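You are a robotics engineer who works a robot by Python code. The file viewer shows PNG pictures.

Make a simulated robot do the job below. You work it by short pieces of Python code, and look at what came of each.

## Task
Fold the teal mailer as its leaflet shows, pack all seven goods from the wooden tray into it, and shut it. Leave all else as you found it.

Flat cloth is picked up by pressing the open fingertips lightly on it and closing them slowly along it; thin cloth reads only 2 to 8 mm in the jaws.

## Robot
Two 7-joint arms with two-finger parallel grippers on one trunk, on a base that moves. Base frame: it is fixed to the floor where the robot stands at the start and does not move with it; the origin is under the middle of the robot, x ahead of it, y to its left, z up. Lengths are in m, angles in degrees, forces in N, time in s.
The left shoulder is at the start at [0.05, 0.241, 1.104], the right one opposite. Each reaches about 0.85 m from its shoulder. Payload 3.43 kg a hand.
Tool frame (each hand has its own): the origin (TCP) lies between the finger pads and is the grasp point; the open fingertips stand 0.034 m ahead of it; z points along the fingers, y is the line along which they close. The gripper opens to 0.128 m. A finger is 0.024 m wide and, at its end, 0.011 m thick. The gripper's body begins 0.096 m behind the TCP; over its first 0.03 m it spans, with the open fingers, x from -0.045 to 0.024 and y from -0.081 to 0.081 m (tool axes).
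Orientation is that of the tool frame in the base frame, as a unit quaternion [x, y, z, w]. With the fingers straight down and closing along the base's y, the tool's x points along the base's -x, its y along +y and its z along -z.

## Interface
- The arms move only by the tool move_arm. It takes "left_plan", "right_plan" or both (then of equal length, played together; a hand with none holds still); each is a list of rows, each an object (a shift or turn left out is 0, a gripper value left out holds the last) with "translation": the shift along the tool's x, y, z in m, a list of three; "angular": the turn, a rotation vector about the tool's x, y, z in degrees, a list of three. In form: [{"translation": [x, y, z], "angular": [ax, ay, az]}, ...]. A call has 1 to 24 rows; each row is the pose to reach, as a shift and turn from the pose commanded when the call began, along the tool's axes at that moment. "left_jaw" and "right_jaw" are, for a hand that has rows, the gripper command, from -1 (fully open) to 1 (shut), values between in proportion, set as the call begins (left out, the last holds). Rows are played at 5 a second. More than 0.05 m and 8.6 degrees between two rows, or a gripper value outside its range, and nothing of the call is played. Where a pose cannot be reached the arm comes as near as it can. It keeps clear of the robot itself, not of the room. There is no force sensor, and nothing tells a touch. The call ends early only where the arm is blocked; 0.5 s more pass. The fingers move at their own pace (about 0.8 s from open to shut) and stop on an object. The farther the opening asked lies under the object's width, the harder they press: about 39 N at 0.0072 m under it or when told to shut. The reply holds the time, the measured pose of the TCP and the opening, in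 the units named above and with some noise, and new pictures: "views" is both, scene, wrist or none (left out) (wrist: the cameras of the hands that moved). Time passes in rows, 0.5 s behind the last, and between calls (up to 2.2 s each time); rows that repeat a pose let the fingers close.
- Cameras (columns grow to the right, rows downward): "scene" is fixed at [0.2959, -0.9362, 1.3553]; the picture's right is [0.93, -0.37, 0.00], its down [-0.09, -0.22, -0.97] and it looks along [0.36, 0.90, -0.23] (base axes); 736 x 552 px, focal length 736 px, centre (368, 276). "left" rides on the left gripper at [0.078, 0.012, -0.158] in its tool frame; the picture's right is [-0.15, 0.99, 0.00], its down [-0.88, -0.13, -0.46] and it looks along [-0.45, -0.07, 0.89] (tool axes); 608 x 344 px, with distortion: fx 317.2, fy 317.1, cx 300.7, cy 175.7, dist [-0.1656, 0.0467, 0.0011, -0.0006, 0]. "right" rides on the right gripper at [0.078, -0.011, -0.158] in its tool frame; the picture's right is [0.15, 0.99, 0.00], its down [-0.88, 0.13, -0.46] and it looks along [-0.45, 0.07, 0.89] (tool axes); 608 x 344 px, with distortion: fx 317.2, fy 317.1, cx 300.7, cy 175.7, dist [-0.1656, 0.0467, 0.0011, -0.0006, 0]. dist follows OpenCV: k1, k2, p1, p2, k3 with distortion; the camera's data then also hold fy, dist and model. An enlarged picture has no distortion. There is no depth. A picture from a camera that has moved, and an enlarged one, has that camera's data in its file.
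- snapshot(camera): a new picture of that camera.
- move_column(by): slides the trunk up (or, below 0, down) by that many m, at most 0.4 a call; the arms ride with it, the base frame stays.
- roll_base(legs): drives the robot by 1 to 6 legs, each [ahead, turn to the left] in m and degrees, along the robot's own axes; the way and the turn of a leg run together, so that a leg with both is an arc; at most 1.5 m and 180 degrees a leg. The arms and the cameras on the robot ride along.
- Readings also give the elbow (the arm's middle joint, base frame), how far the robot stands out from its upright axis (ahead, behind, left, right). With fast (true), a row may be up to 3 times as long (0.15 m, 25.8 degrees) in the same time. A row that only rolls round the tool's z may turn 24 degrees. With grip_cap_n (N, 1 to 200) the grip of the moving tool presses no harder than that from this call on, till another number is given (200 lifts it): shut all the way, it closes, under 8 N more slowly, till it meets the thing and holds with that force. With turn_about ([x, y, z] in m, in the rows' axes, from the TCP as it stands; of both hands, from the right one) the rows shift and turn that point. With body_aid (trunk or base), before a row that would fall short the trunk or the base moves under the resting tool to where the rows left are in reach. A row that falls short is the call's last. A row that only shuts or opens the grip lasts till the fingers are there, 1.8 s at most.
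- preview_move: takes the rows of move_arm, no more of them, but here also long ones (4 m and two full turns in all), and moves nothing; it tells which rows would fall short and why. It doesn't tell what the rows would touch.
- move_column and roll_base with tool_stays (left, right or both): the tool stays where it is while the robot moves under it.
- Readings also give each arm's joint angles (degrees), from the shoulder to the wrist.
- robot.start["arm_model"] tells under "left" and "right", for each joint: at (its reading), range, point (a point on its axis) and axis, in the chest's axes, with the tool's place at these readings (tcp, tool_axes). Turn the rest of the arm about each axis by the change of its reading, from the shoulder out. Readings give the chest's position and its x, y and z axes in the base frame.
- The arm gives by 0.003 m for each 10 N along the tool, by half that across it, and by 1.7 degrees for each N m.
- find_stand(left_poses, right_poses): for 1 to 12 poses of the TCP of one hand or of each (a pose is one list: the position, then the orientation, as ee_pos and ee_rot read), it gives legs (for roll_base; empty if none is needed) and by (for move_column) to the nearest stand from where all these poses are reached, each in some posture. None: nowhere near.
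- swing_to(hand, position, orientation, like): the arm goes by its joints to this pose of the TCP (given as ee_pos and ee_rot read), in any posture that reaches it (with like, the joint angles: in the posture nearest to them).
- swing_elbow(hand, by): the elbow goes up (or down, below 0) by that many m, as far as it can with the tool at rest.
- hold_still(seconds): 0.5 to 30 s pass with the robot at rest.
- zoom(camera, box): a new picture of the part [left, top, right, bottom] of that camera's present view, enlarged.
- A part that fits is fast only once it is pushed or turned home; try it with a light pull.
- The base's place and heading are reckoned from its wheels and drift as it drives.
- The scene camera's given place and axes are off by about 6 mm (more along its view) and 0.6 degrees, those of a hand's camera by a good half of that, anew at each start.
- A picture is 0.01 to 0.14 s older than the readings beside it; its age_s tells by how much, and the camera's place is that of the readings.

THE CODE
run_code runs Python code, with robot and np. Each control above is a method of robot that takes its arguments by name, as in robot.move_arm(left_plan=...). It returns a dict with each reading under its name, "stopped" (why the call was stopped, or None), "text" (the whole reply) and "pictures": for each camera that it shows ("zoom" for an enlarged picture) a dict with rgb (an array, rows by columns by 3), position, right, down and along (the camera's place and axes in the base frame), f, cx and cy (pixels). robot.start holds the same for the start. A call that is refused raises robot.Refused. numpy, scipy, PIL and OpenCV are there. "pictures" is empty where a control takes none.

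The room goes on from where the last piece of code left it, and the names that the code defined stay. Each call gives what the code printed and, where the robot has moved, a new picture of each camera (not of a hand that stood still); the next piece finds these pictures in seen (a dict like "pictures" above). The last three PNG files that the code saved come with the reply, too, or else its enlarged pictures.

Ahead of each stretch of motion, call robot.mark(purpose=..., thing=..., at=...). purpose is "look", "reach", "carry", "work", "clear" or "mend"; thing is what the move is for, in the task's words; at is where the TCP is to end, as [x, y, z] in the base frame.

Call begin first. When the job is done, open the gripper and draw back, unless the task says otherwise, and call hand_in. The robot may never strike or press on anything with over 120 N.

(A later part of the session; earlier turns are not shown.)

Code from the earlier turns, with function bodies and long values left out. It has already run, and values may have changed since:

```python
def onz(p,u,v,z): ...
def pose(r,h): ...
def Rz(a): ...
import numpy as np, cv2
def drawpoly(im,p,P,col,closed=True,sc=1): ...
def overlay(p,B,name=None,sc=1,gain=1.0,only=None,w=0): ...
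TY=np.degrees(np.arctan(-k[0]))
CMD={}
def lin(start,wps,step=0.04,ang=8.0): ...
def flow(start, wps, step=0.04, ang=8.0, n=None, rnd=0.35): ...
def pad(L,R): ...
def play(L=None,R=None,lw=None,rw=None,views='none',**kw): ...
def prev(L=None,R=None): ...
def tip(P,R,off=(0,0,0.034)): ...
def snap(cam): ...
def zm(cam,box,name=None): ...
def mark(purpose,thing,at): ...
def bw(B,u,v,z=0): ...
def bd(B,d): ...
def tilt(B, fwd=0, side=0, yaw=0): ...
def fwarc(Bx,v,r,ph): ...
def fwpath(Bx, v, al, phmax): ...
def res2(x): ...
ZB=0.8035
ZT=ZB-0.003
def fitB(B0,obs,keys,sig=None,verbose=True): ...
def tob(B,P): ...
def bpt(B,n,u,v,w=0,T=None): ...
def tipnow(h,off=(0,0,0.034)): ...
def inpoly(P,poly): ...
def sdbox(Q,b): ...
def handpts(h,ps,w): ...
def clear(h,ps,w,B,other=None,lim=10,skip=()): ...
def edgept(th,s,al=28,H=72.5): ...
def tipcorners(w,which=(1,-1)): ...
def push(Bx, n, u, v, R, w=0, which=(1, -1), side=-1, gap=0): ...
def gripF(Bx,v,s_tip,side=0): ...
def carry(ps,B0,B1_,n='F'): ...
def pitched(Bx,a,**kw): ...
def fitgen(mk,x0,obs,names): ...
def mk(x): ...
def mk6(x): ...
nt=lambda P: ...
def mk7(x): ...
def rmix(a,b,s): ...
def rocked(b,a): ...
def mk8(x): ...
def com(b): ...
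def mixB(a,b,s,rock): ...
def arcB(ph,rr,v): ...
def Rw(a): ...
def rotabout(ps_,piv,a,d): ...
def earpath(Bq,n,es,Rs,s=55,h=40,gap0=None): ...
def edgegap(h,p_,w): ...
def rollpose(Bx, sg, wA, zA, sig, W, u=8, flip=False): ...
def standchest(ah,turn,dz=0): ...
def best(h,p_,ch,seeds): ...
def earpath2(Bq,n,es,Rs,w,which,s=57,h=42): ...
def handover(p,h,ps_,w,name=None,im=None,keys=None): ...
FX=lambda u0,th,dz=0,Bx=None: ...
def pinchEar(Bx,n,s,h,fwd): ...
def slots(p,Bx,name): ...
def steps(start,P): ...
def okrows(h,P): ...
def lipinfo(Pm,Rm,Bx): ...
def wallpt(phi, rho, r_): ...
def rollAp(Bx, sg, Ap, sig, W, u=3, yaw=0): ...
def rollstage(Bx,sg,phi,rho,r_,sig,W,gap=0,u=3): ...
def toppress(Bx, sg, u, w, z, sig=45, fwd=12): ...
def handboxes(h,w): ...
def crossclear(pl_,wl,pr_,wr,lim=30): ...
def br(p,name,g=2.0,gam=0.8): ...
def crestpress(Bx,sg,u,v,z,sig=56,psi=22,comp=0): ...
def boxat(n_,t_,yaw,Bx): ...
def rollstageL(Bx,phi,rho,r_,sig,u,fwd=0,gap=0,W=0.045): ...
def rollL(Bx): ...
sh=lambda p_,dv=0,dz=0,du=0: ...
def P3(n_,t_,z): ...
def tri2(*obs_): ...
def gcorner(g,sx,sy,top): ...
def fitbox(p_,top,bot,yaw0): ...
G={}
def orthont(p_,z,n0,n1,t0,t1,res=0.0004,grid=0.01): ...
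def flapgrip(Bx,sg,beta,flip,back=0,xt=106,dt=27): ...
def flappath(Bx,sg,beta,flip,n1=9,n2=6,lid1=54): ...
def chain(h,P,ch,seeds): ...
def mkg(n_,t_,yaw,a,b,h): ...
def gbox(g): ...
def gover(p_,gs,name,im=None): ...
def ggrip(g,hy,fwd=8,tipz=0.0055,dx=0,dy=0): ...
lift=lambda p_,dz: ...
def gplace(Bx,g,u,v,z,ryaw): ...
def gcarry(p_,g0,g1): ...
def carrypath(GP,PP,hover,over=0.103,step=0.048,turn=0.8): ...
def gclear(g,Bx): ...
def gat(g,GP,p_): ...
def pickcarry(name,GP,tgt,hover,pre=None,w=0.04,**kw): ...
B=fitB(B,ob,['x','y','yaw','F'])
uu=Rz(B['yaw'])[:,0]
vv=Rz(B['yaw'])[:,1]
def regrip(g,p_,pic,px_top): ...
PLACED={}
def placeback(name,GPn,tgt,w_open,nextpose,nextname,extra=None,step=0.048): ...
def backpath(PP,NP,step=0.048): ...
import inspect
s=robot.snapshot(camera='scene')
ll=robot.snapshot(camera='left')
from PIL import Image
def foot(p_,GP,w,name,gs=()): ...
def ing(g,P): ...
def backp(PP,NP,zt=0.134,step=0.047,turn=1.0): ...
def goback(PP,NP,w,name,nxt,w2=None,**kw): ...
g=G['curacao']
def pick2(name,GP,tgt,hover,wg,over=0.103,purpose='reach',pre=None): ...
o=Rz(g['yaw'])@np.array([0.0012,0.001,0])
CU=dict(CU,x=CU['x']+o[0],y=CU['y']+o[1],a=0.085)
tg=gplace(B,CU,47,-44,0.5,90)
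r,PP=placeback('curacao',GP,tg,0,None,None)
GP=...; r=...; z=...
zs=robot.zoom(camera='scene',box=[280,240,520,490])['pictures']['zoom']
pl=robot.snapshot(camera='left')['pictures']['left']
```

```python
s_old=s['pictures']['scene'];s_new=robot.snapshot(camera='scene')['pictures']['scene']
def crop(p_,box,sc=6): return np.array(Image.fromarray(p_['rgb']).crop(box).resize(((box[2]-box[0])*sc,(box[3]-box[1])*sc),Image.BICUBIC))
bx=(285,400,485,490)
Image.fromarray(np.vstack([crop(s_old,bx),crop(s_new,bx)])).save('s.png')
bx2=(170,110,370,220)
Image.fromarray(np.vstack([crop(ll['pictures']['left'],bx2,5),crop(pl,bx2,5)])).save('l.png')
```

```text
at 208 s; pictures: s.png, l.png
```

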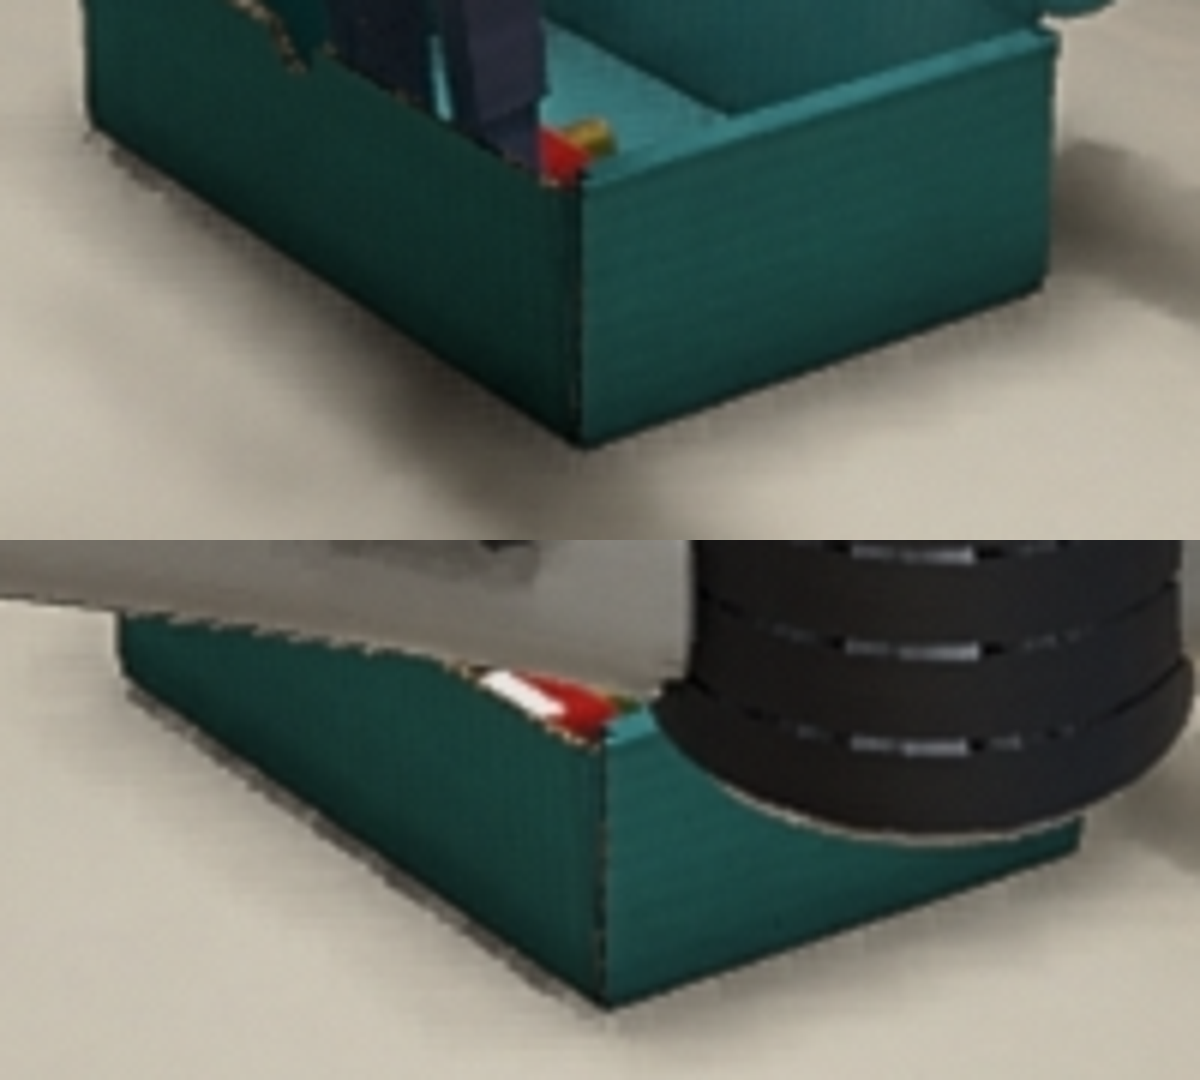

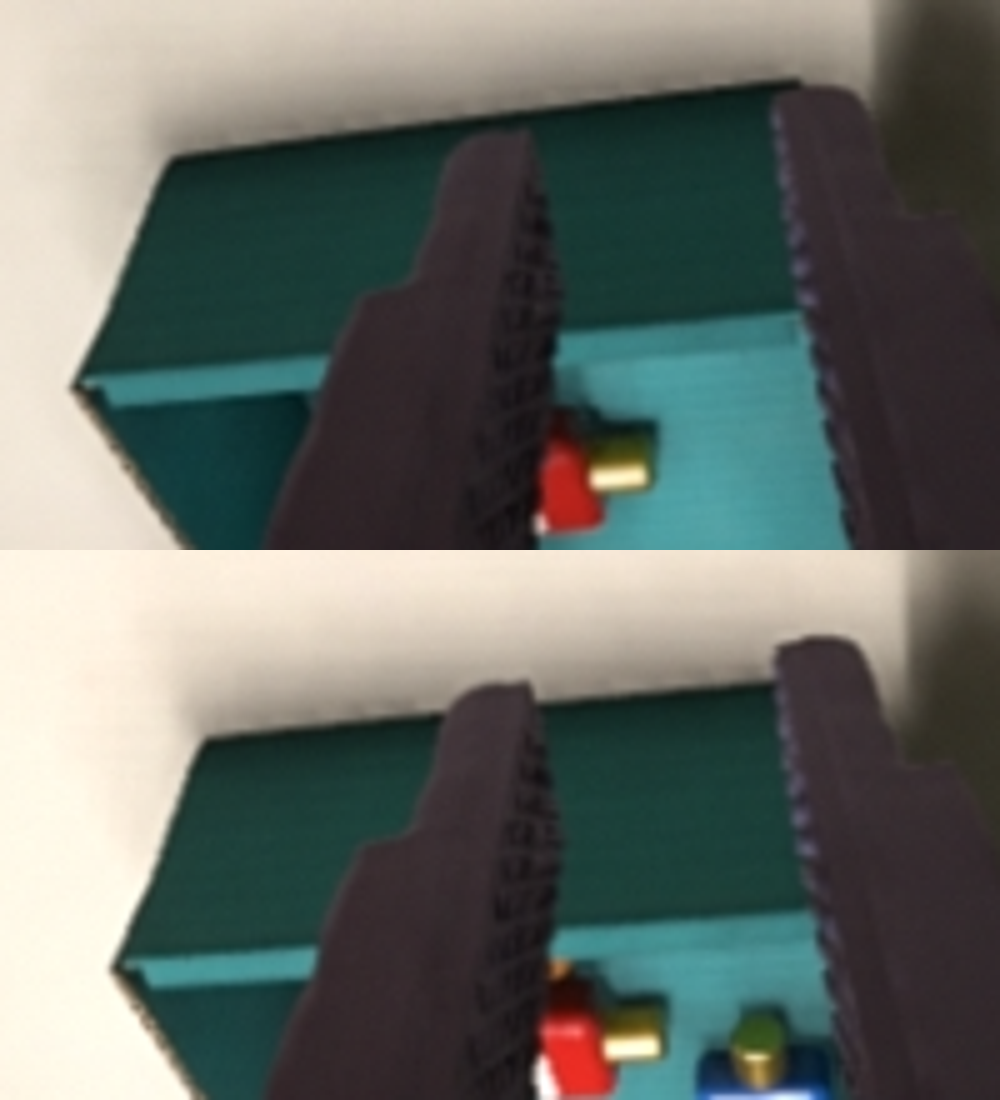

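```python
def pts(p_,L_,box,sc): return np.array([onz(p_,box[0]+(x+.5)/sc-.5,box[1]+(y+.5)/sc-.5,ZT) for x,y in L_])
A0=pts(s_old,[(92,128),(585,451),(1046,286)],bx,6);A1=pts(s_new,[(127,132),(607,471),(1077,308)],bx,6)
C0=pts(ll['pictures']['left'],[(174,159),(775,84)],bx2,5);C1=pts(pl,[(205,191),(775,133)],bx2,5)
for a_,b_ in zip(np.r_[A0,C0],np.r_[A1,C1]): print(tob(B,a_).round(1),tob(B,b_).round(1),(tob(B,b_)-tob(B,a_)).round(1))
```

```text
[-85.8 107.   -3. ] [-78.9  98.5  -3. ] [ 6.9 -8.5  0. ]
[ -83.8 -132.4   -3. ] [ -85.4 -143.7   -3. ] [ -1.6 -11.3   0. ]
[  72.9 -133.8   -3. ] [  70.8 -148.2   -3. ] [ -2.1 -14.5   0. ]
[-76.3 121.   -3. ] [-73.  111.7  -3. ] [ 3.4 -9.3  0. ]
[ 75.6 122.4  -3. ] [ 72.9 109.6  -3. ] [ -2.7 -12.8   0. ]
at 208 s; pictures: none, as the robot has not moved
```

```python
def moveB(du,dv,dyaw):
    global B,uu,vv
    c0=np.array([B['x'],B['y'],0]);c1=c0+Rz(B['yaw'])@np.array([du,dv,0])/1e3
    for k,g_ in PLACED.items():
        q=Rz(dyaw)@(np.array([g_['x'],g_['y'],0])-c0)+c1;PLACED[k]=dict(g_,x=q[0],y=q[1],yaw=g_['yaw']+dyaw)
    B=dict(B,x=c1[0],y=c1[1],yaw=B['yaw']+dyaw);uu=Rz(B['yaw'])[:,0];vv=Rz(B['yaw'])[:,1]
moveB(0.9,-11.5,-1.3)
def dense(P,k=4):
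    out=[]
    for a,b in zip(P[:-1],P[1:]):
        for s_ in np.arange(k)/k: out.append((a[0]*(1-s_)+b[0]*s_,rmix(a[1],b[1],s_)))
    return out+[P[-1]]
def dclear(h,P,w,Bx,**kw): return sorted(sum([clear(h,p_,w,Bx,**kw) for p_ in dense(P)],[]))[:3]
def pick2(name,GP,tgt,hover,wg,wo=None,over=0.108,purpose='reach'):
    g=G[name];PP=gcarry(GP,g,tgt);d=PP[0]-GP[0];d[2]=0;e=d/np.linalg.norm(d);zt=max(GP[0][2]+over,PP[0][2]+hover+0.01)
    a=lift(GP,0.02)
    P=flow(a,[(lift(GP,0.055)[0],rmix(GP[1],PP[1],0.05)),(np.r_[(GP[0]+e*0.10)[:2],zt],rmix(GP[1],PP[1],0.3)),(np.r_[(PP[0]-e*0.05)[:2],zt],rmix(GP[1],PP[1],0.95)),lift(PP,hover)],step=0.047)
    D=[lift(GP,0.038),lift(GP,0.024),lift(GP,0.010),GP] if wo else lin(CMD['right'],[lift(GP,0.012),GP],step=0.03)
    gc=min(gclear(gat(g,GP,p_),B) for p_ in dense(P+[PP]));hc=dclear('right',P+[PP],wg+0.008,B,skip=('base',))
    print('good',gc,'hand',hc,len(P),min([crossclear(CMD['left'],0.03,p_,wg,60) or [(99,)] for p_ in P[-4:]])[0])
    if gc[0]<3 or (hc and hc[0][0]<2) or 'every row' not in prev(None,D+P[::2]+[PP]): return None
    mark(purpose,name,GP[0]);r=play(None,D,rw=wo)
    ez=(pose(r,'right')[0][2]-GP[0][2])*1e3
    if ez>4: print('STUCK HIGH',ez);return None
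    mark('carry',name+' into the teal mailer',PP[0]);r=play(None,[GP,a]+P,rw=0)
    return r
def showhold(name,r):
    pic=robot.snapshot(camera='right')['pictures']['right']
    im=np.ascontiguousarray(pic['rgb'].copy())
    for sg in (1,-1): drawpoly(im,pic,np.array([bw(B,-78,sg*114.5,0),bw(B,78,sg*114.5,0),bw(B,78,0,0)]),(255,255,0),closed=False)
    gover(pic,list(PLACED.values())+[tg,gat(G[name],GP,pose(r,'right'))],'o.png',im);Image.open('o.png').resize((1216,688),Image.LANCZOS).save('o.png')
g=G['sugar'];o=Rz(g['yaw'])@np.array([0.003,-0.0018,0]);G['sugar']=dict(g,x=g['x']+o[0],y=g['y']+o[1])
GP=ggrip(G['sugar'],0,fwd=8,tipz=0.0055,dx=-0.010)
tg=gplace(B,G['sugar'],-24,-64,0.5,0)
r=pick2('sugar',GP,tg,0.075,0.049,wo=0.060)
if r: showhold('sugar',r)
```

```text
good (16.8, 'iR') hand [(4.9, 'fin-', 'iR'), (4.9, 'fin-', 'iR'), (4.9, 'fin-', 'sR')] 11 (99,)
every row is in reach
left pos [0.7523 0.3905 0.9695] err mm [0.3 2.  1. ] deg [-0.2 -0.2  0.1] w 0.0301 q [87.0, 35.3, -65.5, 58.9, 97.3, -105.1, -61.7]
right pos [ 0.9004 -0.3342  0.8428] err mm [-1.5 -1.6 -0.4] deg [ 0.1 -0.2  0.2] w 0.0735 q [80.9, 54.7, -79.3, 59.9, -101.5, 84.2, -136.7]
t 209.0 stopped None chest [0.2463, 0.0438, 1.1057]
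left pos [0.7523 0.3903 0.9697] err mm [0.3 1.8 1.2] deg [-0.1 -0.1  0. ] w 0.0301 q [87.5, 35.2, -65.4, 58.6, 97.4, -105.5, -61.6]
right pos [0.7198 0.0696 0.919 ] err mm [0.3 0.2 0.8] deg [-0.1 -0.1  0. ] w 0.0492 q [89.6, 24.0, -80.4, 99.1, -96.7, 97.1, -107.8]
t 212.9 stopped None chest [0.2454, 0.0446, 1.1008]
at 213 s; pictures: scene, right, o.png
```

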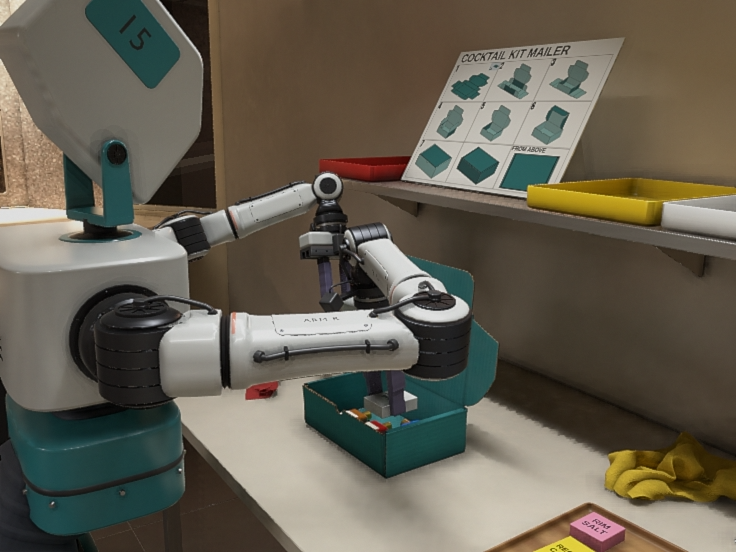

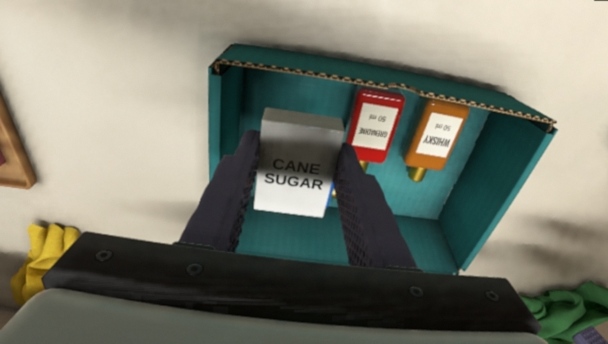

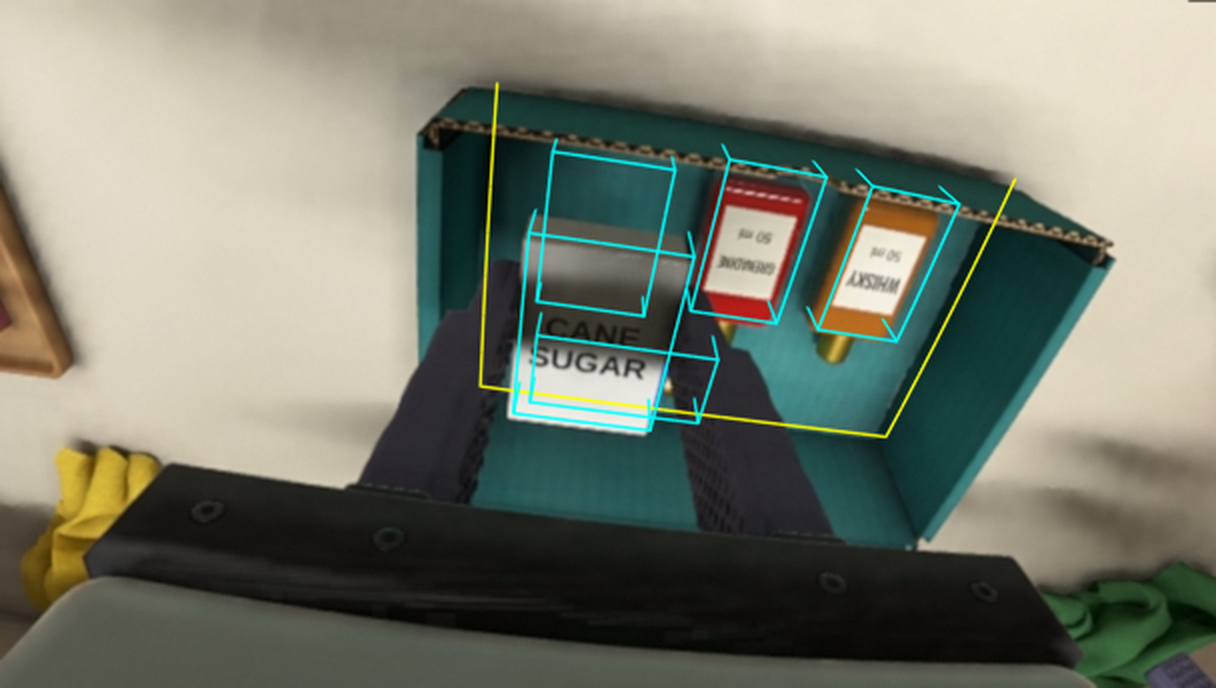

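```python
def goback2(PP,NP,w,w2,name,nxt,zt=0.136):
    e=NP[0]-PP[0];e[2]=0;e/=np.linalg.norm(e)
    top=(np.r_[PP[0][:2],ZB+0.120],PP[1]);U=[lift(PP,0.0015),lift(PP,0.012)]+lin(lift(PP,0.012),[top],step=0.04)
    P=flow(top,[(np.r_[(PP[0]+0.07*e)[:2],ZB+zt],rmix(PP[1],NP[1],0.13)),(np.r_[(NP[0]-0.07*e)[:2],ZB+zt-0.008],rmix(PP[1],NP[1],0.87)),NP],step=0.047)
    c1=dclear('right',U,w,B,skip=('base',));c2=dclear('right',[top]+P,max(w,w2),B);print(len(P),c1,c2)
    if (c2 and c2[0][0]<4) or 'every row' not in prev(None,U+P): return None
    mark('clear',name,top[0]);play(None,U,rw=w)
    mark('reach',nxt,NP[0]);return play(None,P,rw=w2,views='wrist')
tg=gplace(B,G['sugar'],-25,-64.5,0.5,0)
r,PP=placeback('sugar',GP,tg,0,None,None)
if abs(pose(r,'right')[0][2]-PP[0][2])<0.004:
    GP=ggrip(G['lime'],-90,fwd=10,tipz=0.005)
    r=goback2(PP,lift(GP,0.045),0.055,0.084,'cane sugar','dried lime')
    if r:
        z=robot.zoom(camera='right',box=[150,0,450,200])['pictures']['zoom']
        foot(z,GP,0.084,'o.png',[G['lime'],G['cards'],G['salt']]);Image.open('o.png').resize((1216,688),Image.LANCZOS).save('o.png')
```

```text
left pos [0.7523 0.3905 0.9695] err mm [0.3 2.  1. ] deg [-0.2 -0.   0. ] w 0.0301 q [87.5, 35.2, -65.4, 58.6, 97.4, -105.5, -61.6]
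right pos [0.7205 0.0679 0.8417] err mm [ 1.9 -0.8 -1.5] deg [-0.1 -0.1  0. ] w 0.0492 q [82.5, 24.8, -85.6, 99.8, -104.3, 90.0, -107.3]
t 213.9 stopped None chest [0.2455, 0.0447, 1.1008]
12 [(5.4, 'fin-', 'iR'), (5.4, 'fin-', 'iR'), (5.4, 'fin-', 'iR')] []
every row is in reach
left pos [0.7523 0.3905 0.9695] err mm [0.3 2.  1. ] deg [-0.2 -0.   0. ] w 0.0301 q [87.5, 35.2, -65.4, 58.6, 97.4, -105.5, -61.6]
right pos [0.7172 0.068  0.9253] err mm [-1.4 -0.7  1.8] deg [ 0.3 -0.3  0. ] w 0.0553 q [90.2, 24.3, -80.0, 99.8, -96.2, 97.4, -107.5]
t 215.4 stopped None chest [0.2454, 0.0447, 1.1008]
left pos [0.7522 0.3908 0.9695] err mm [0.2 2.3 1. ] deg [-0.2 -0.2  0. ] w 0.0301 q [87.4, 35.2, -65.4, 58.6, 97.4, -105.4, -61.6]
right pos [ 0.8231 -0.3663  0.8876] err mm [ 0.3 -1.9  0.1] deg [-0.1  0.1  0.1] w 0.0841 q [84.5, 67.0, -79.0, 79.9, -103.1, 97.0, -82.2]
t 218.4 stopped None chest [0.2455, 0.0441, 1.1023]
at 218 s; pictures: scene, right, o.png
```

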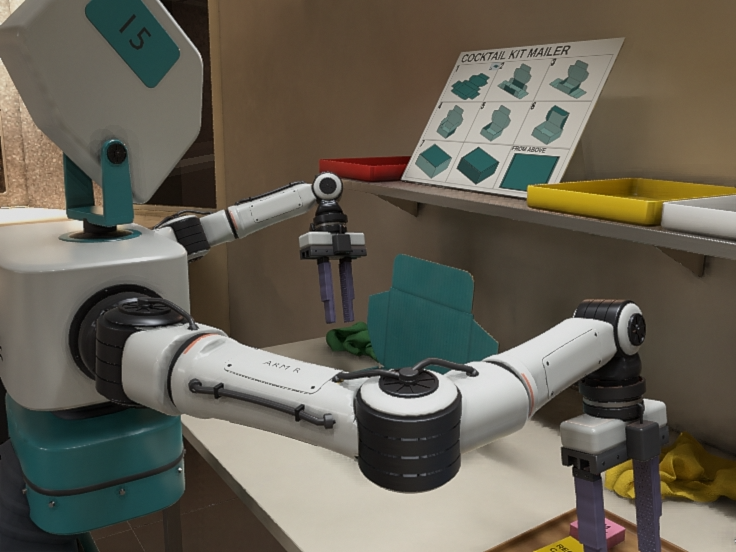

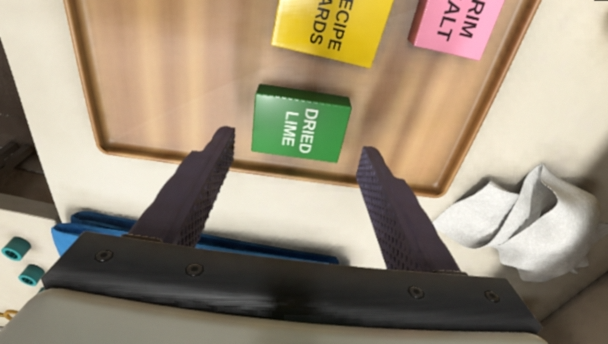

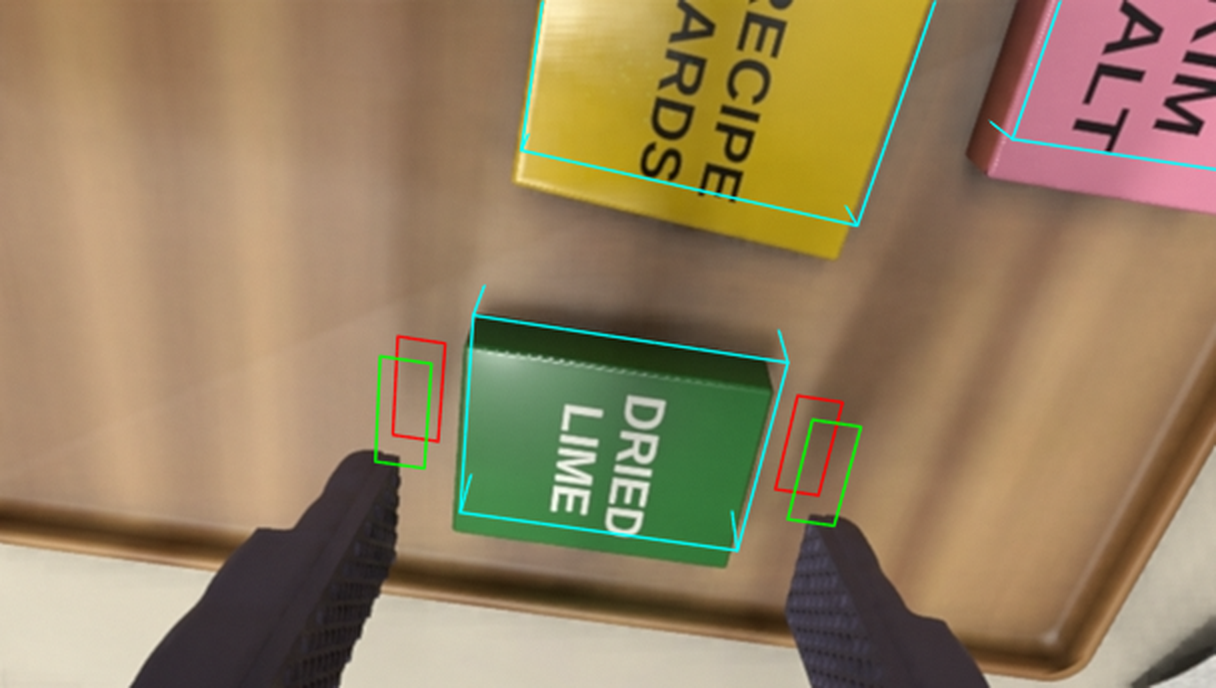

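```python
for k in ['lime','cards','salt']:
    g=G[k];o=Rz(TY)@np.array([0,-0.003,0]);G[k]=dict(g,x=g['x']+o[0],y=g['y']+o[1])
GP=ggrip(G['lime'],-90,fwd=10,tipz=0.005)
tg=gplace(B,G['lime'],48,54,0.5,90)
r=pick2('lime',GP,tg,0.072,0.068)
if r: showhold('lime',r)
```

```text
good (5.0, 'B') hand [(5.4, 'fin+', 'iL'), (5.4, 'fin+', 'iL'), (5.4, 'fin+', 'iL')] 14 (99,)
every row is in reach
left pos [0.7524 0.3905 0.9695] err mm [0.4 2.  1. ] deg [-0.2 -0.2  0. ] w 0.0301 q [87.6, 35.2, -65.4, 58.6, 97.4, -105.6, -61.6]
right pos [ 0.8239 -0.3674  0.8422] err mm [ 0.5 -0.1 -0.3] deg [-0.  -0.1 -0.2] w 0.0841 q [82.2, 67.4, -83.9, 80.0, -102.8, 89.9, -80.8]
t 219.4 stopped None chest [0.246, 0.0434, 1.1006]
left pos [0.7523 0.3903 0.9697] err mm [0.3 1.8 1.2] deg [-0.1 -0.   0. ] w 0.0301 q [87.2, 35.3, -65.4, 58.8, 97.4, -105.2, -61.6]
right pos [0.7719 0.2059 0.9148] err mm [0.4 3.2 0.3] deg [-0.1 -0.2  0.3] w 0.0683 q [91.3, -2.9, -83.0, 61.3, -101.1, 92.0, -118.6]
t 224.1 stopped None chest [0.2452, 0.0436, 1.1032]
at 224 s; pictures: scene, right, o.png
```

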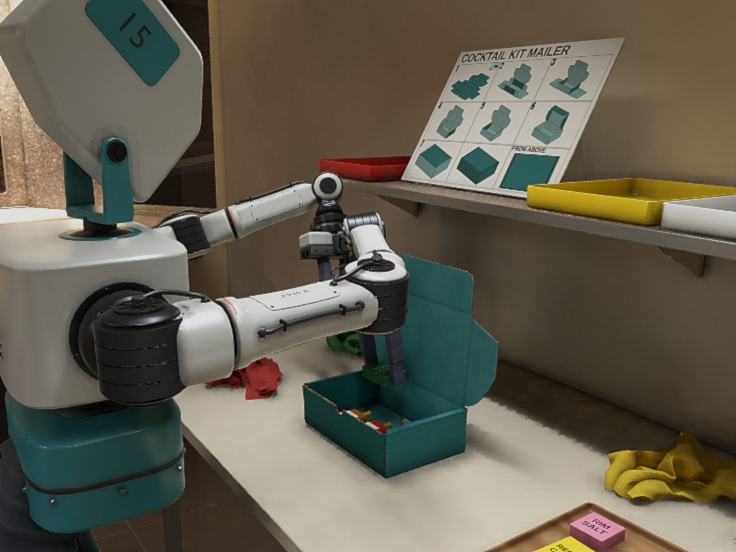

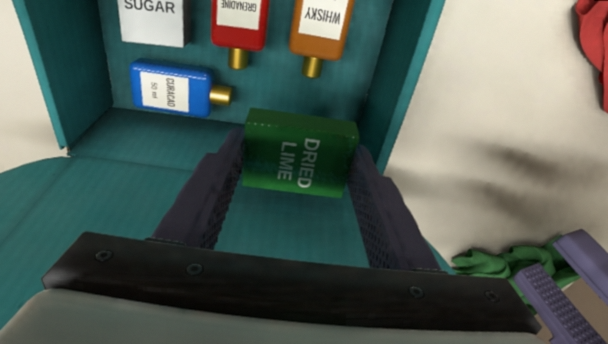

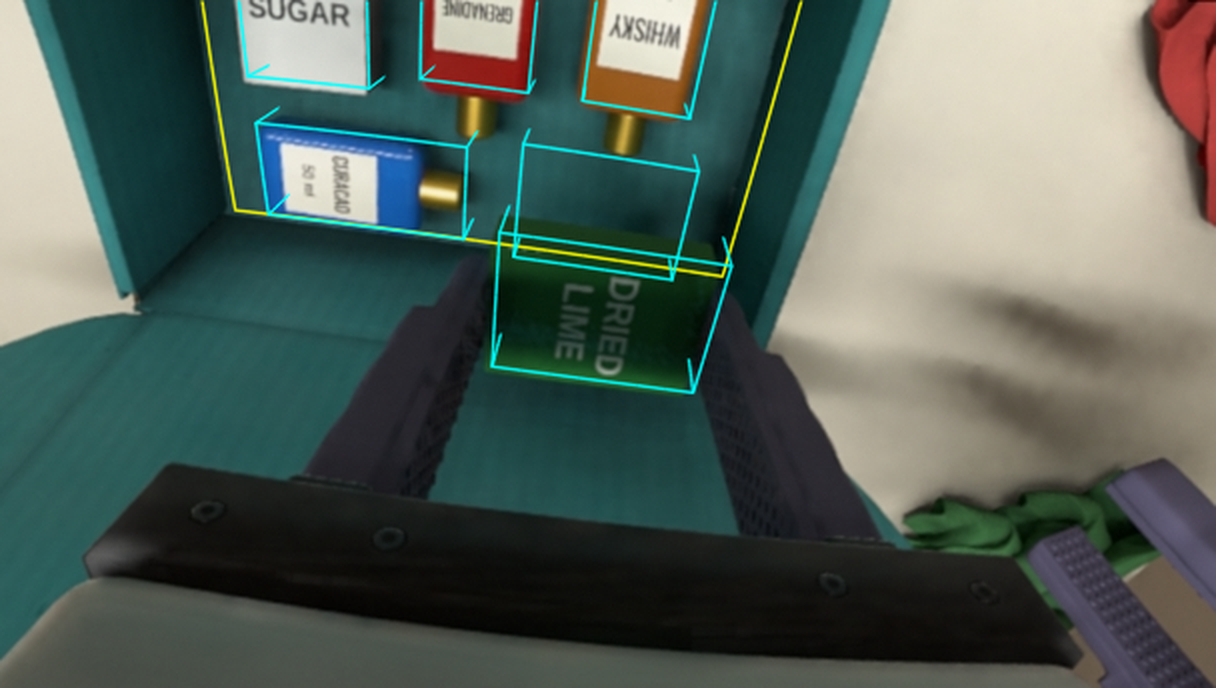

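```python
tg=gplace(B,G['lime'],49.5,53,0.5,90)
r,PP=placeback('lime',GP,tg,0,None,None)
if abs(pose(r,'right')[0][2]-PP[0][2])<0.004:
    GP=ggrip(G['cards'],-90,fwd=10,tipz=0.0045,dy=-0.001)
    r=goback2(PP,lift(GP,0.045),0.075,0.079,'dried lime','recipe cards')
    if r:
        z=robot.zoom(camera='right',box=[150,0,450,200])['pictures']['zoom']
        foot(z,GP,0.079,'o.png',[G['cards'],G['salt']]);Image.open('o.png').resize((1216,688),Image.LANCZOS).save('o.png')
```

```text
left pos [0.7523 0.3906 0.9695] err mm [0.3 2.1 1. ] deg [-0.1 -0.1  0. ] w 0.0301 q [87.2, 35.3, -65.4, 58.8, 97.4, -105.2, -61.6]
right pos [0.7733 0.2036 0.8432] err mm [0.1 1.6 0.7] deg [-0.1 -0.2  0.2] w 0.0683 q [84.8, -2.4, -87.4, 61.6, -104.8, 85.3, -117.8]
t 225.2 stopped None chest [0.2452, 0.0437, 1.1033]
12 [(6.9, 'fin+', 'iL'), (6.9, 'fin+', 'iL'), (6.9, 'fin+', 'iL')] []
every row is in reach
left pos [0.7523 0.3905 0.9695] err mm [0.3 2.  1. ] deg [-0.2 -0.   0. ] w 0.0301 q [87.2, 35.3, -65.4, 58.8, 97.4, -105.2, -61.6]
right pos [0.7725 0.2005 0.9226] err mm [-0.7 -1.5 -0.9] deg [ 0.  -0.2  0.2] w 0.0771 q [92.2, -2.0, -83.3, 62.2, -100.1, 92.2, -118.5]
t 226.9 stopped None chest [0.2453, 0.0437, 1.1032]
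left pos [0.7522 0.3907 0.9695] err mm [0.2 2.2 1. ] deg [-0.2 -0.   0. ] w 0.0301 q [87.5, 35.2, -65.4, 58.6, 97.4, -105.5, -61.6]
right pos [ 0.8085 -0.285   0.8893] err mm [-1.5 -0.2  2.3] deg [-0.1  0.2 -0.1] w 0.0787 q [85.0, 62.0, -79.7, 88.9, -101.6, 100.3, -64.9]
t 229.9 stopped None chest [0.246, 0.0443, 1.1016]
at 230 s; pictures: scene, right, o.png
```

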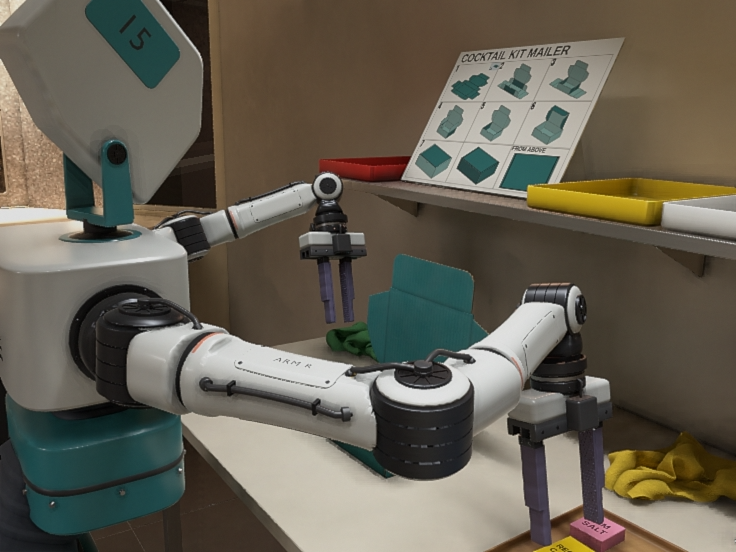

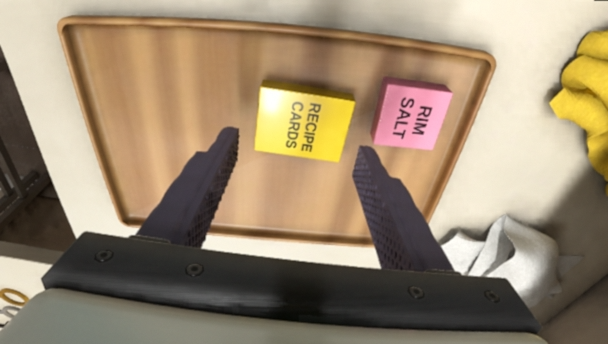

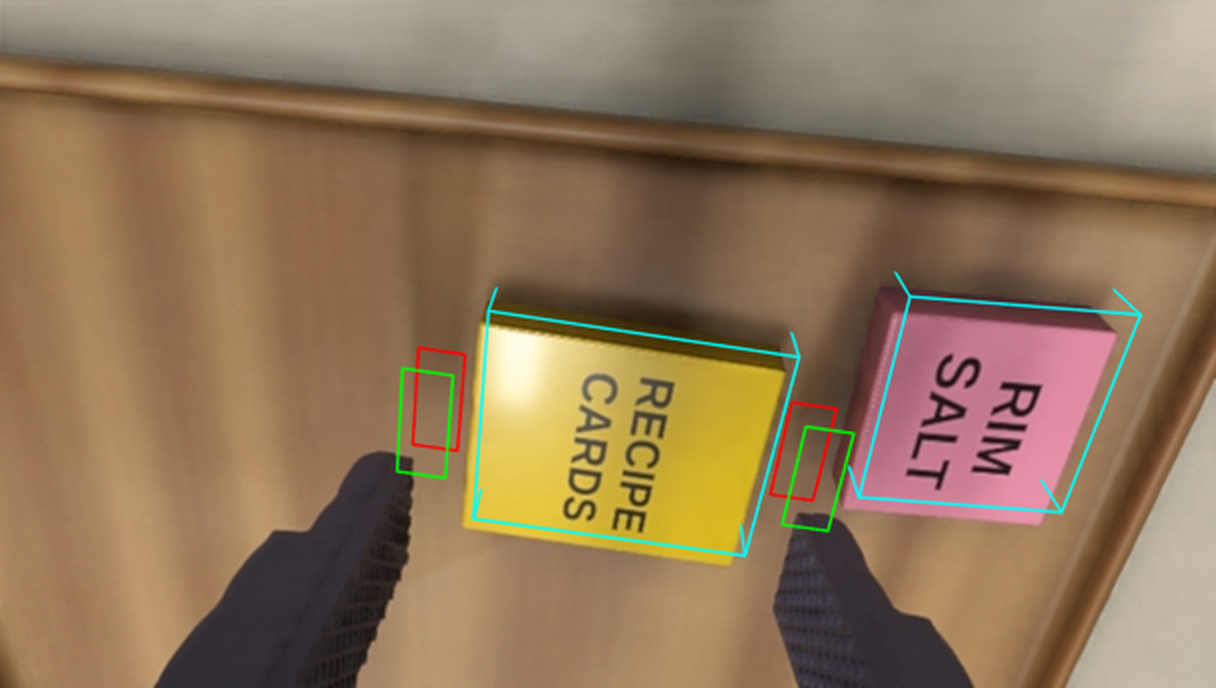

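```python
g=G['cards'];o=Rz(g['yaw'])@np.array([-0.001,0,0]);G['cards']=dict(g,x=g['x']+o[0],y=g['y']+o[1])
GP=ggrip(G['cards'],-90,fwd=10,tipz=0.0045)
tg=gplace(B,G['cards'],47,53,19.3,90)
r=pick2('cards',GP,tg,0.055,0.069)
if r: showhold('cards',r)
```

```text
good (5.0, 'B') hand [(5.9, 'fin+', 'iL'), (5.9, 'fin+', 'iL'), (5.9, 'fin+', 'sL')] 13 (99,)
every row is in reach
left pos [0.7523 0.3905 0.9693] err mm [0.3 2.  0.8] deg [-0.2 -0.   0. ] w 0.0301 q [87.1, 35.3, -65.5, 58.9, 97.3, -105.1, -61.7]
right pos [ 0.8078 -0.2857  0.8421] err mm [-2.2 -0.9  0.1] deg [-0.2  0.2 -0.2] w 0.0787 q [80.2, 62.1, -82.0, 88.5, -103.6, 93.8, -64.2]
t 231.0 stopped None chest [0.2458, 0.0441, 1.1038]
left pos [0.7524 0.3905 0.9695] err mm [0.4 2.  1. ] deg [-0.1 -0.1  0. ] w 0.0301 q [87.1, 35.3, -65.5, 58.9, 97.3, -105.1, -61.7]
right pos [0.7718 0.2006 0.9148] err mm [ 1.1 -0.9 -1. ] deg [ 0.  -0.2 -0.1] w 0.0689 q [90.9, -2.0, -83.0, 62.6, -101.4, 91.9, -117.9]
t 235.5 stopped None chest [0.2465, 0.0442, 1.1049]
at 236 s; pictures: scene, right, o.png
```

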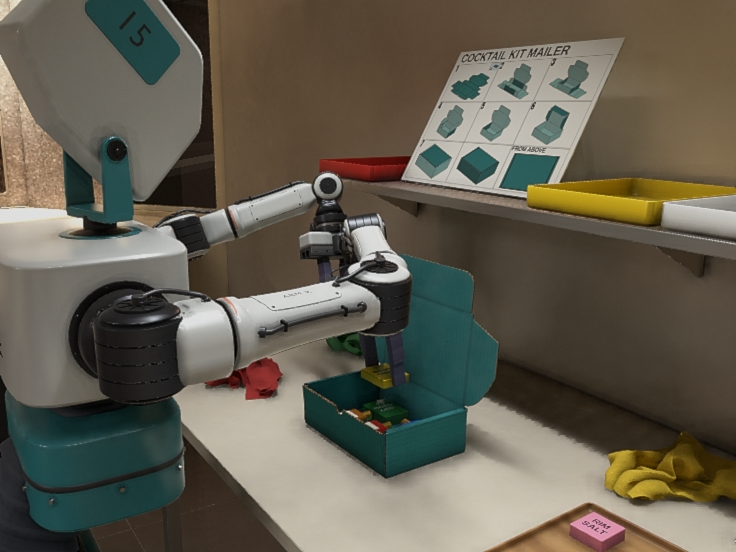

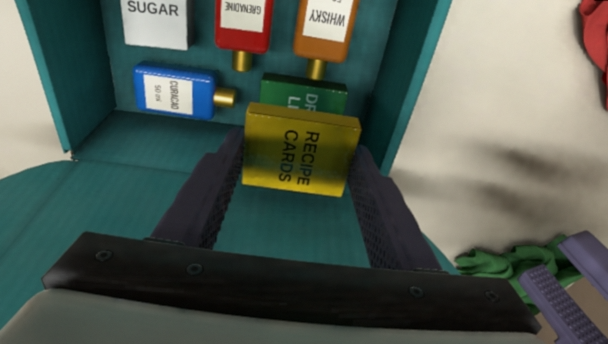

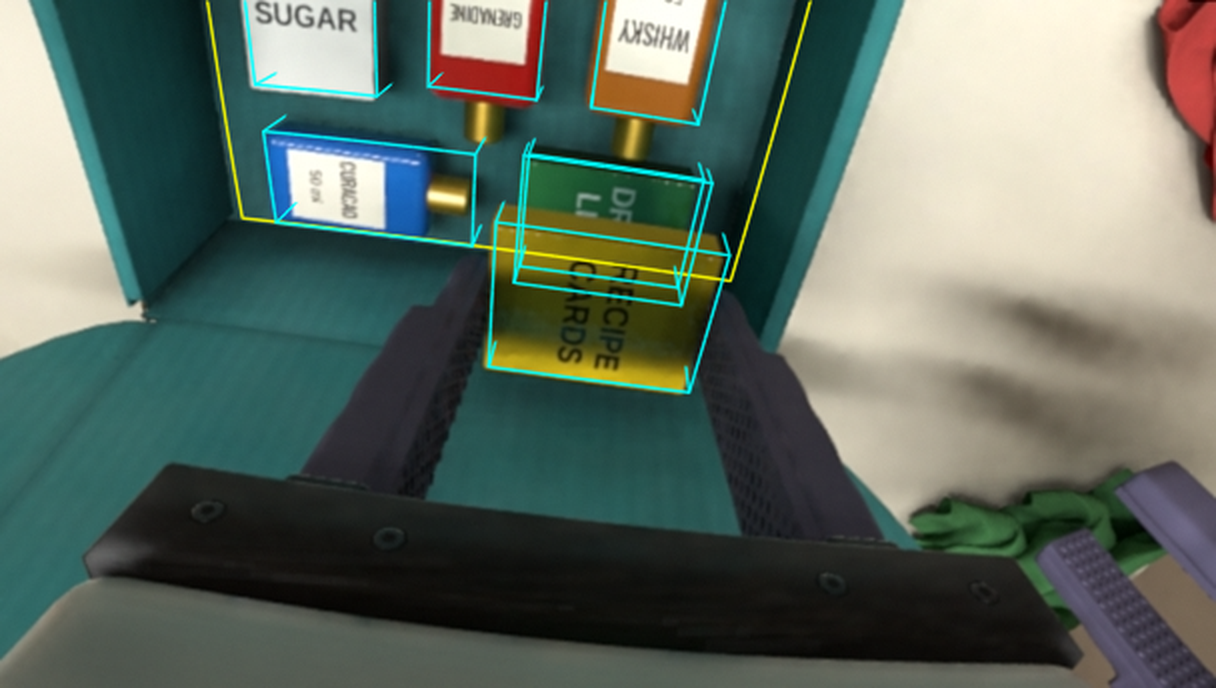

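```python
r,PP=placeback('cards',GP,tg,0,None,None)
if abs(pose(r,'right')[0][2]-PP[0][2])<0.004:
    g=G['salt'];o=Rz(g['yaw'])@np.array([-0.002,0,0]);G['salt']=dict(g,x=g['x']+o[0],y=g['y']+o[1])
    GP=ggrip(G['salt'],-90,fwd=6,tipz=0.0045)
    r=goback2(PP,lift(GP,0.045),0.076,0.061,'recipe cards','rim salt')
    if r:
        z=robot.zoom(camera='right',box=[150,0,450,200])['pictures']['zoom']
        foot(z,GP,0.061,'o.png',[G['salt']]);Image.open('o.png').resize((1216,688),Image.LANCZOS).save('o.png')
for sg in (1,-1):
    p_=flapgrip(B,sg,18,0);print(sg,tob(B,p_[0]).round(0),(Rz(B['yaw']).T@p_[1]).round(2))
```

```text
left pos [0.7523 0.3904 0.9697] err mm [0.3 1.9 1.2] deg [-0.1 -0.1  0. ] w 0.0301 q [87.0, 35.3, -65.4, 58.9, 97.3, -105.1, -61.7]
right pos [0.7706 0.2012 0.8615] err mm [-0.1 -0.3  0.7] deg [ 0.  -0.2 -0.1] w 0.0689 q [86.1, -1.6, -86.3, 63.5, -104.3, 87.0, -116.8]
t 236.3 stopped None chest [0.2464, 0.044, 1.105]
12 [(6.4, 'fin+', 'iL'), (6.4, 'fin+', 'iL'), (6.4, 'fin+', 'iL')] [(-3.8, 'fin+', 'flR'), (-3.8, 'fin+', 'flR'), (-3.8, 'tip+', 'flR')]
1 [ 99. 147. 208.] [[-0.03  0.99 -0.1 ]
 [ 0.95  0.   -0.31]
 [-0.31 -0.1  -0.95]]
-1 [  98. -147.  208.] [[ 0.04  0.99 -0.1 ]
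 [ 0.95 -0.01  0.31]
 [ 0.31 -0.1  -0.95]]
at 236 s; pictures: scene, right
```

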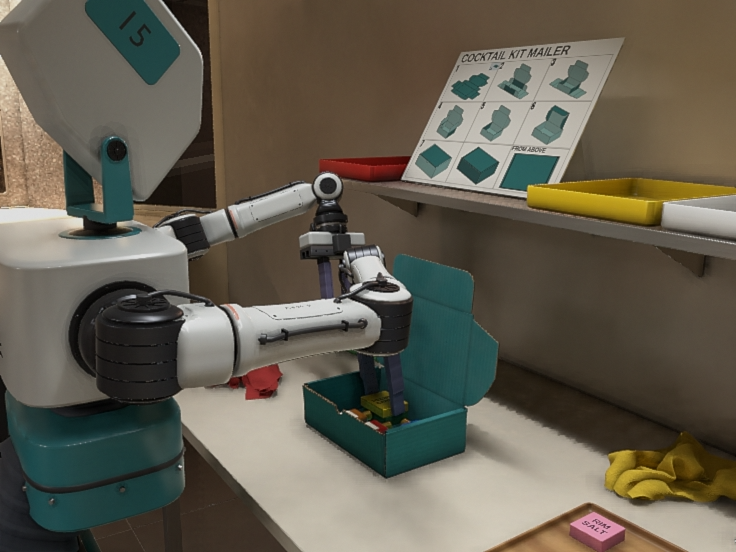

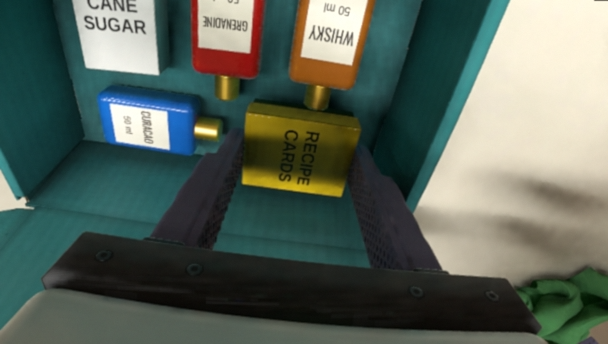

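```python
NP=lift(GP,0.045)
top=(np.r_[PP[0][:2],ZB+0.120],PP[1]);U=[lift(PP,0.0015),lift(PP,0.012)]+lin(lift(PP,0.012),[top],step=0.04)
P=flow(top,[(bw(B,18,-20,134),rmix(PP[1],NP[1],0.15)),(bw(B,0,-180,134),rmix(PP[1],NP[1],0.5)),(bw(B,25,-340,124),rmix(PP[1],NP[1],0.85)),NP],step=0.047)
c2=dclear('right',[top]+P,0.076,B,lim=30);print(len(P),c2,tob(B,NP[0]))
if (not c2 or c2[0][0]>8) and 'every row' in prev(None,U+P):
    mark('clear','recipe cards',top[0]);play(None,U,rw=0.076)
    mark('reach','rim salt',NP[0]);r=play(None,P,rw=0.061,views='wrist')
    z=robot.zoom(camera='right',box=[150,0,450,200])['pictures']['zoom']
    foot(z,GP,0.061,'o.png',[G['salt']]);Image.open('o.png').resize((1216,688),Image.LANCZOS).save('o.png')
```

```text
12 [(17.7, 'tip+', 'iL'), (17.7, 'tip+', 'sL'), (21.5, 'tip+', 'eBL')] [  49.9157 -413.0629   83.8137]
every row is in reach
left pos [0.7523 0.3905 0.9695] err mm [0.3 2.  1. ] deg [-0.2 -0.   0. ] w 0.0301 q [87.0, 35.3, -65.4, 58.9, 97.3, -105.1, -61.7]
right pos [0.7702 0.1995 0.9225] err mm [-0.5 -2.  -1. ] deg [ 0.  -0.2 -0.1] w 0.076 q [92.0, -1.7, -83.0, 63.3, -100.4, 92.4, -117.4]
t 237.6 stopped None chest [0.2465, 0.0441, 1.1049]
left pos [0.7522 0.3907 0.9695] err mm [0.2 2.2 1. ] deg [-0.1 -0.1  0. ] w 0.0301 q [87.0, 35.4, -65.5, 58.9, 97.3, -105.1, -61.7]
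right pos [ 0.8835 -0.2519  0.8863] err mm [-0.5 -1.2 -1. ] deg [-0.1  0.1 -0.1] w 0.0613 q [86.4, 47.4, -80.5, 64.6, -101.0, 96.5, -78.1]
t 240.6 stopped None chest [0.2464, 0.0442, 1.1049]
at 241 s; pictures: scene, right, o.png
```

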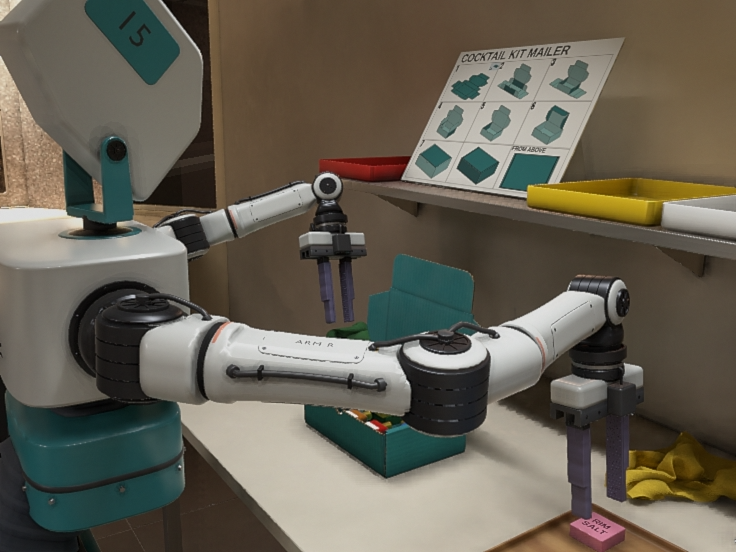

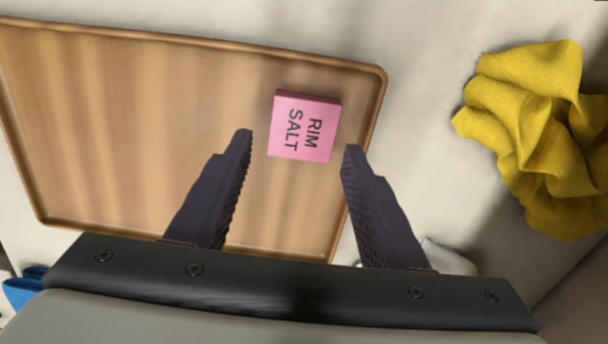

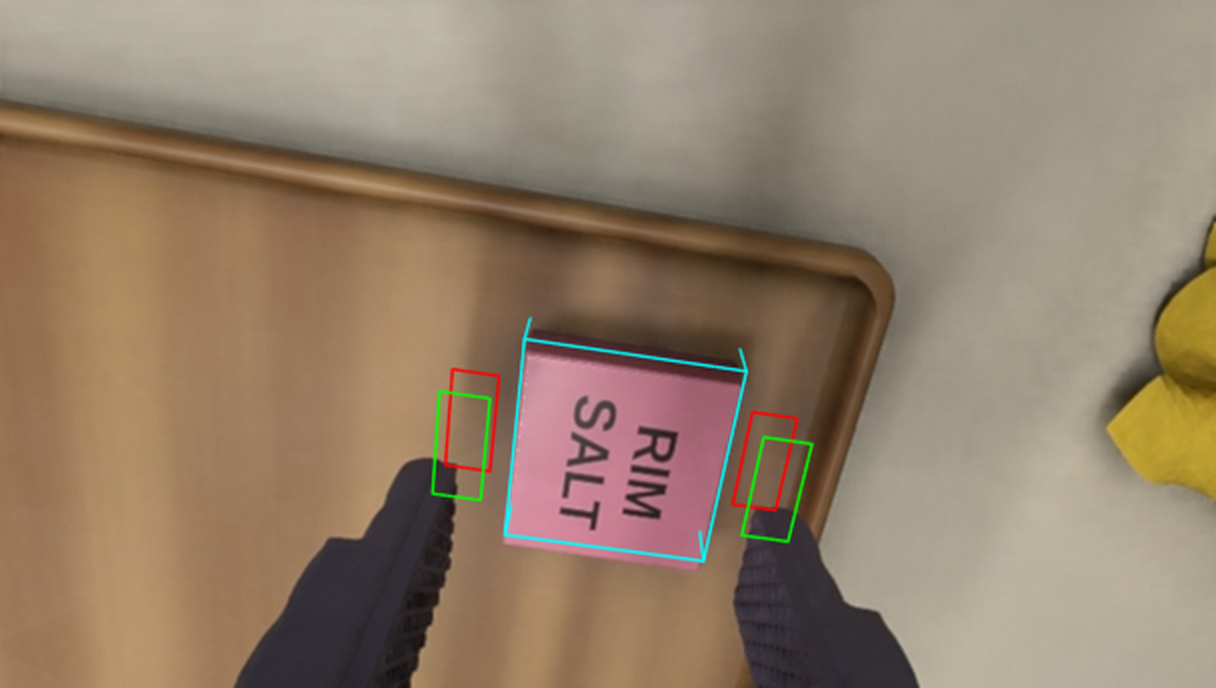

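```python
tg=gplace(B,G['salt'],-20,-63,18.3,0)
r=pick2('salt',GP,tg,0.06,0.05)
if r: showhold('salt',r)
```

```text
good (18.9, 'iR') hand [] 9 (99,)
every row is in reach
left pos [0.7523 0.3905 0.9696] err mm [0.3 2.  1.1] deg [-0.1 -0.1  0. ] w 0.0301 q [87.0, 35.3, -65.4, 58.9, 97.3, -105.1, -61.7]
right pos [ 0.8824 -0.2502  0.841 ] err mm [-1.6  0.5 -1.3] deg [-0.  -0.  -0.1] w 0.0613 q [81.9, 47.2, -81.3, 64.4, -102.0, 91.4, -77.6]
t 241.7 stopped None chest [0.2464, 0.0441, 1.1049]
left pos [0.7523 0.3903 0.9697] err mm [0.3 1.8 1.2] deg [-0.2 -0.   0. ] w 0.0301 q [87.1, 35.3, -65.4, 58.8, 97.3, -105.1, -61.7]
right pos [0.734  0.0779 0.9231] err mm [-2.  1.  3.] deg [-0.  -0.3  0.2] w 0.0489 q [96.1, 15.8, -88.9, 83.4, -87.3, 98.9, -24.6]
t 245.0 stopped None chest [0.2452, 0.0446, 1.1059]
at 245 s; pictures: scene, right, o.png
```

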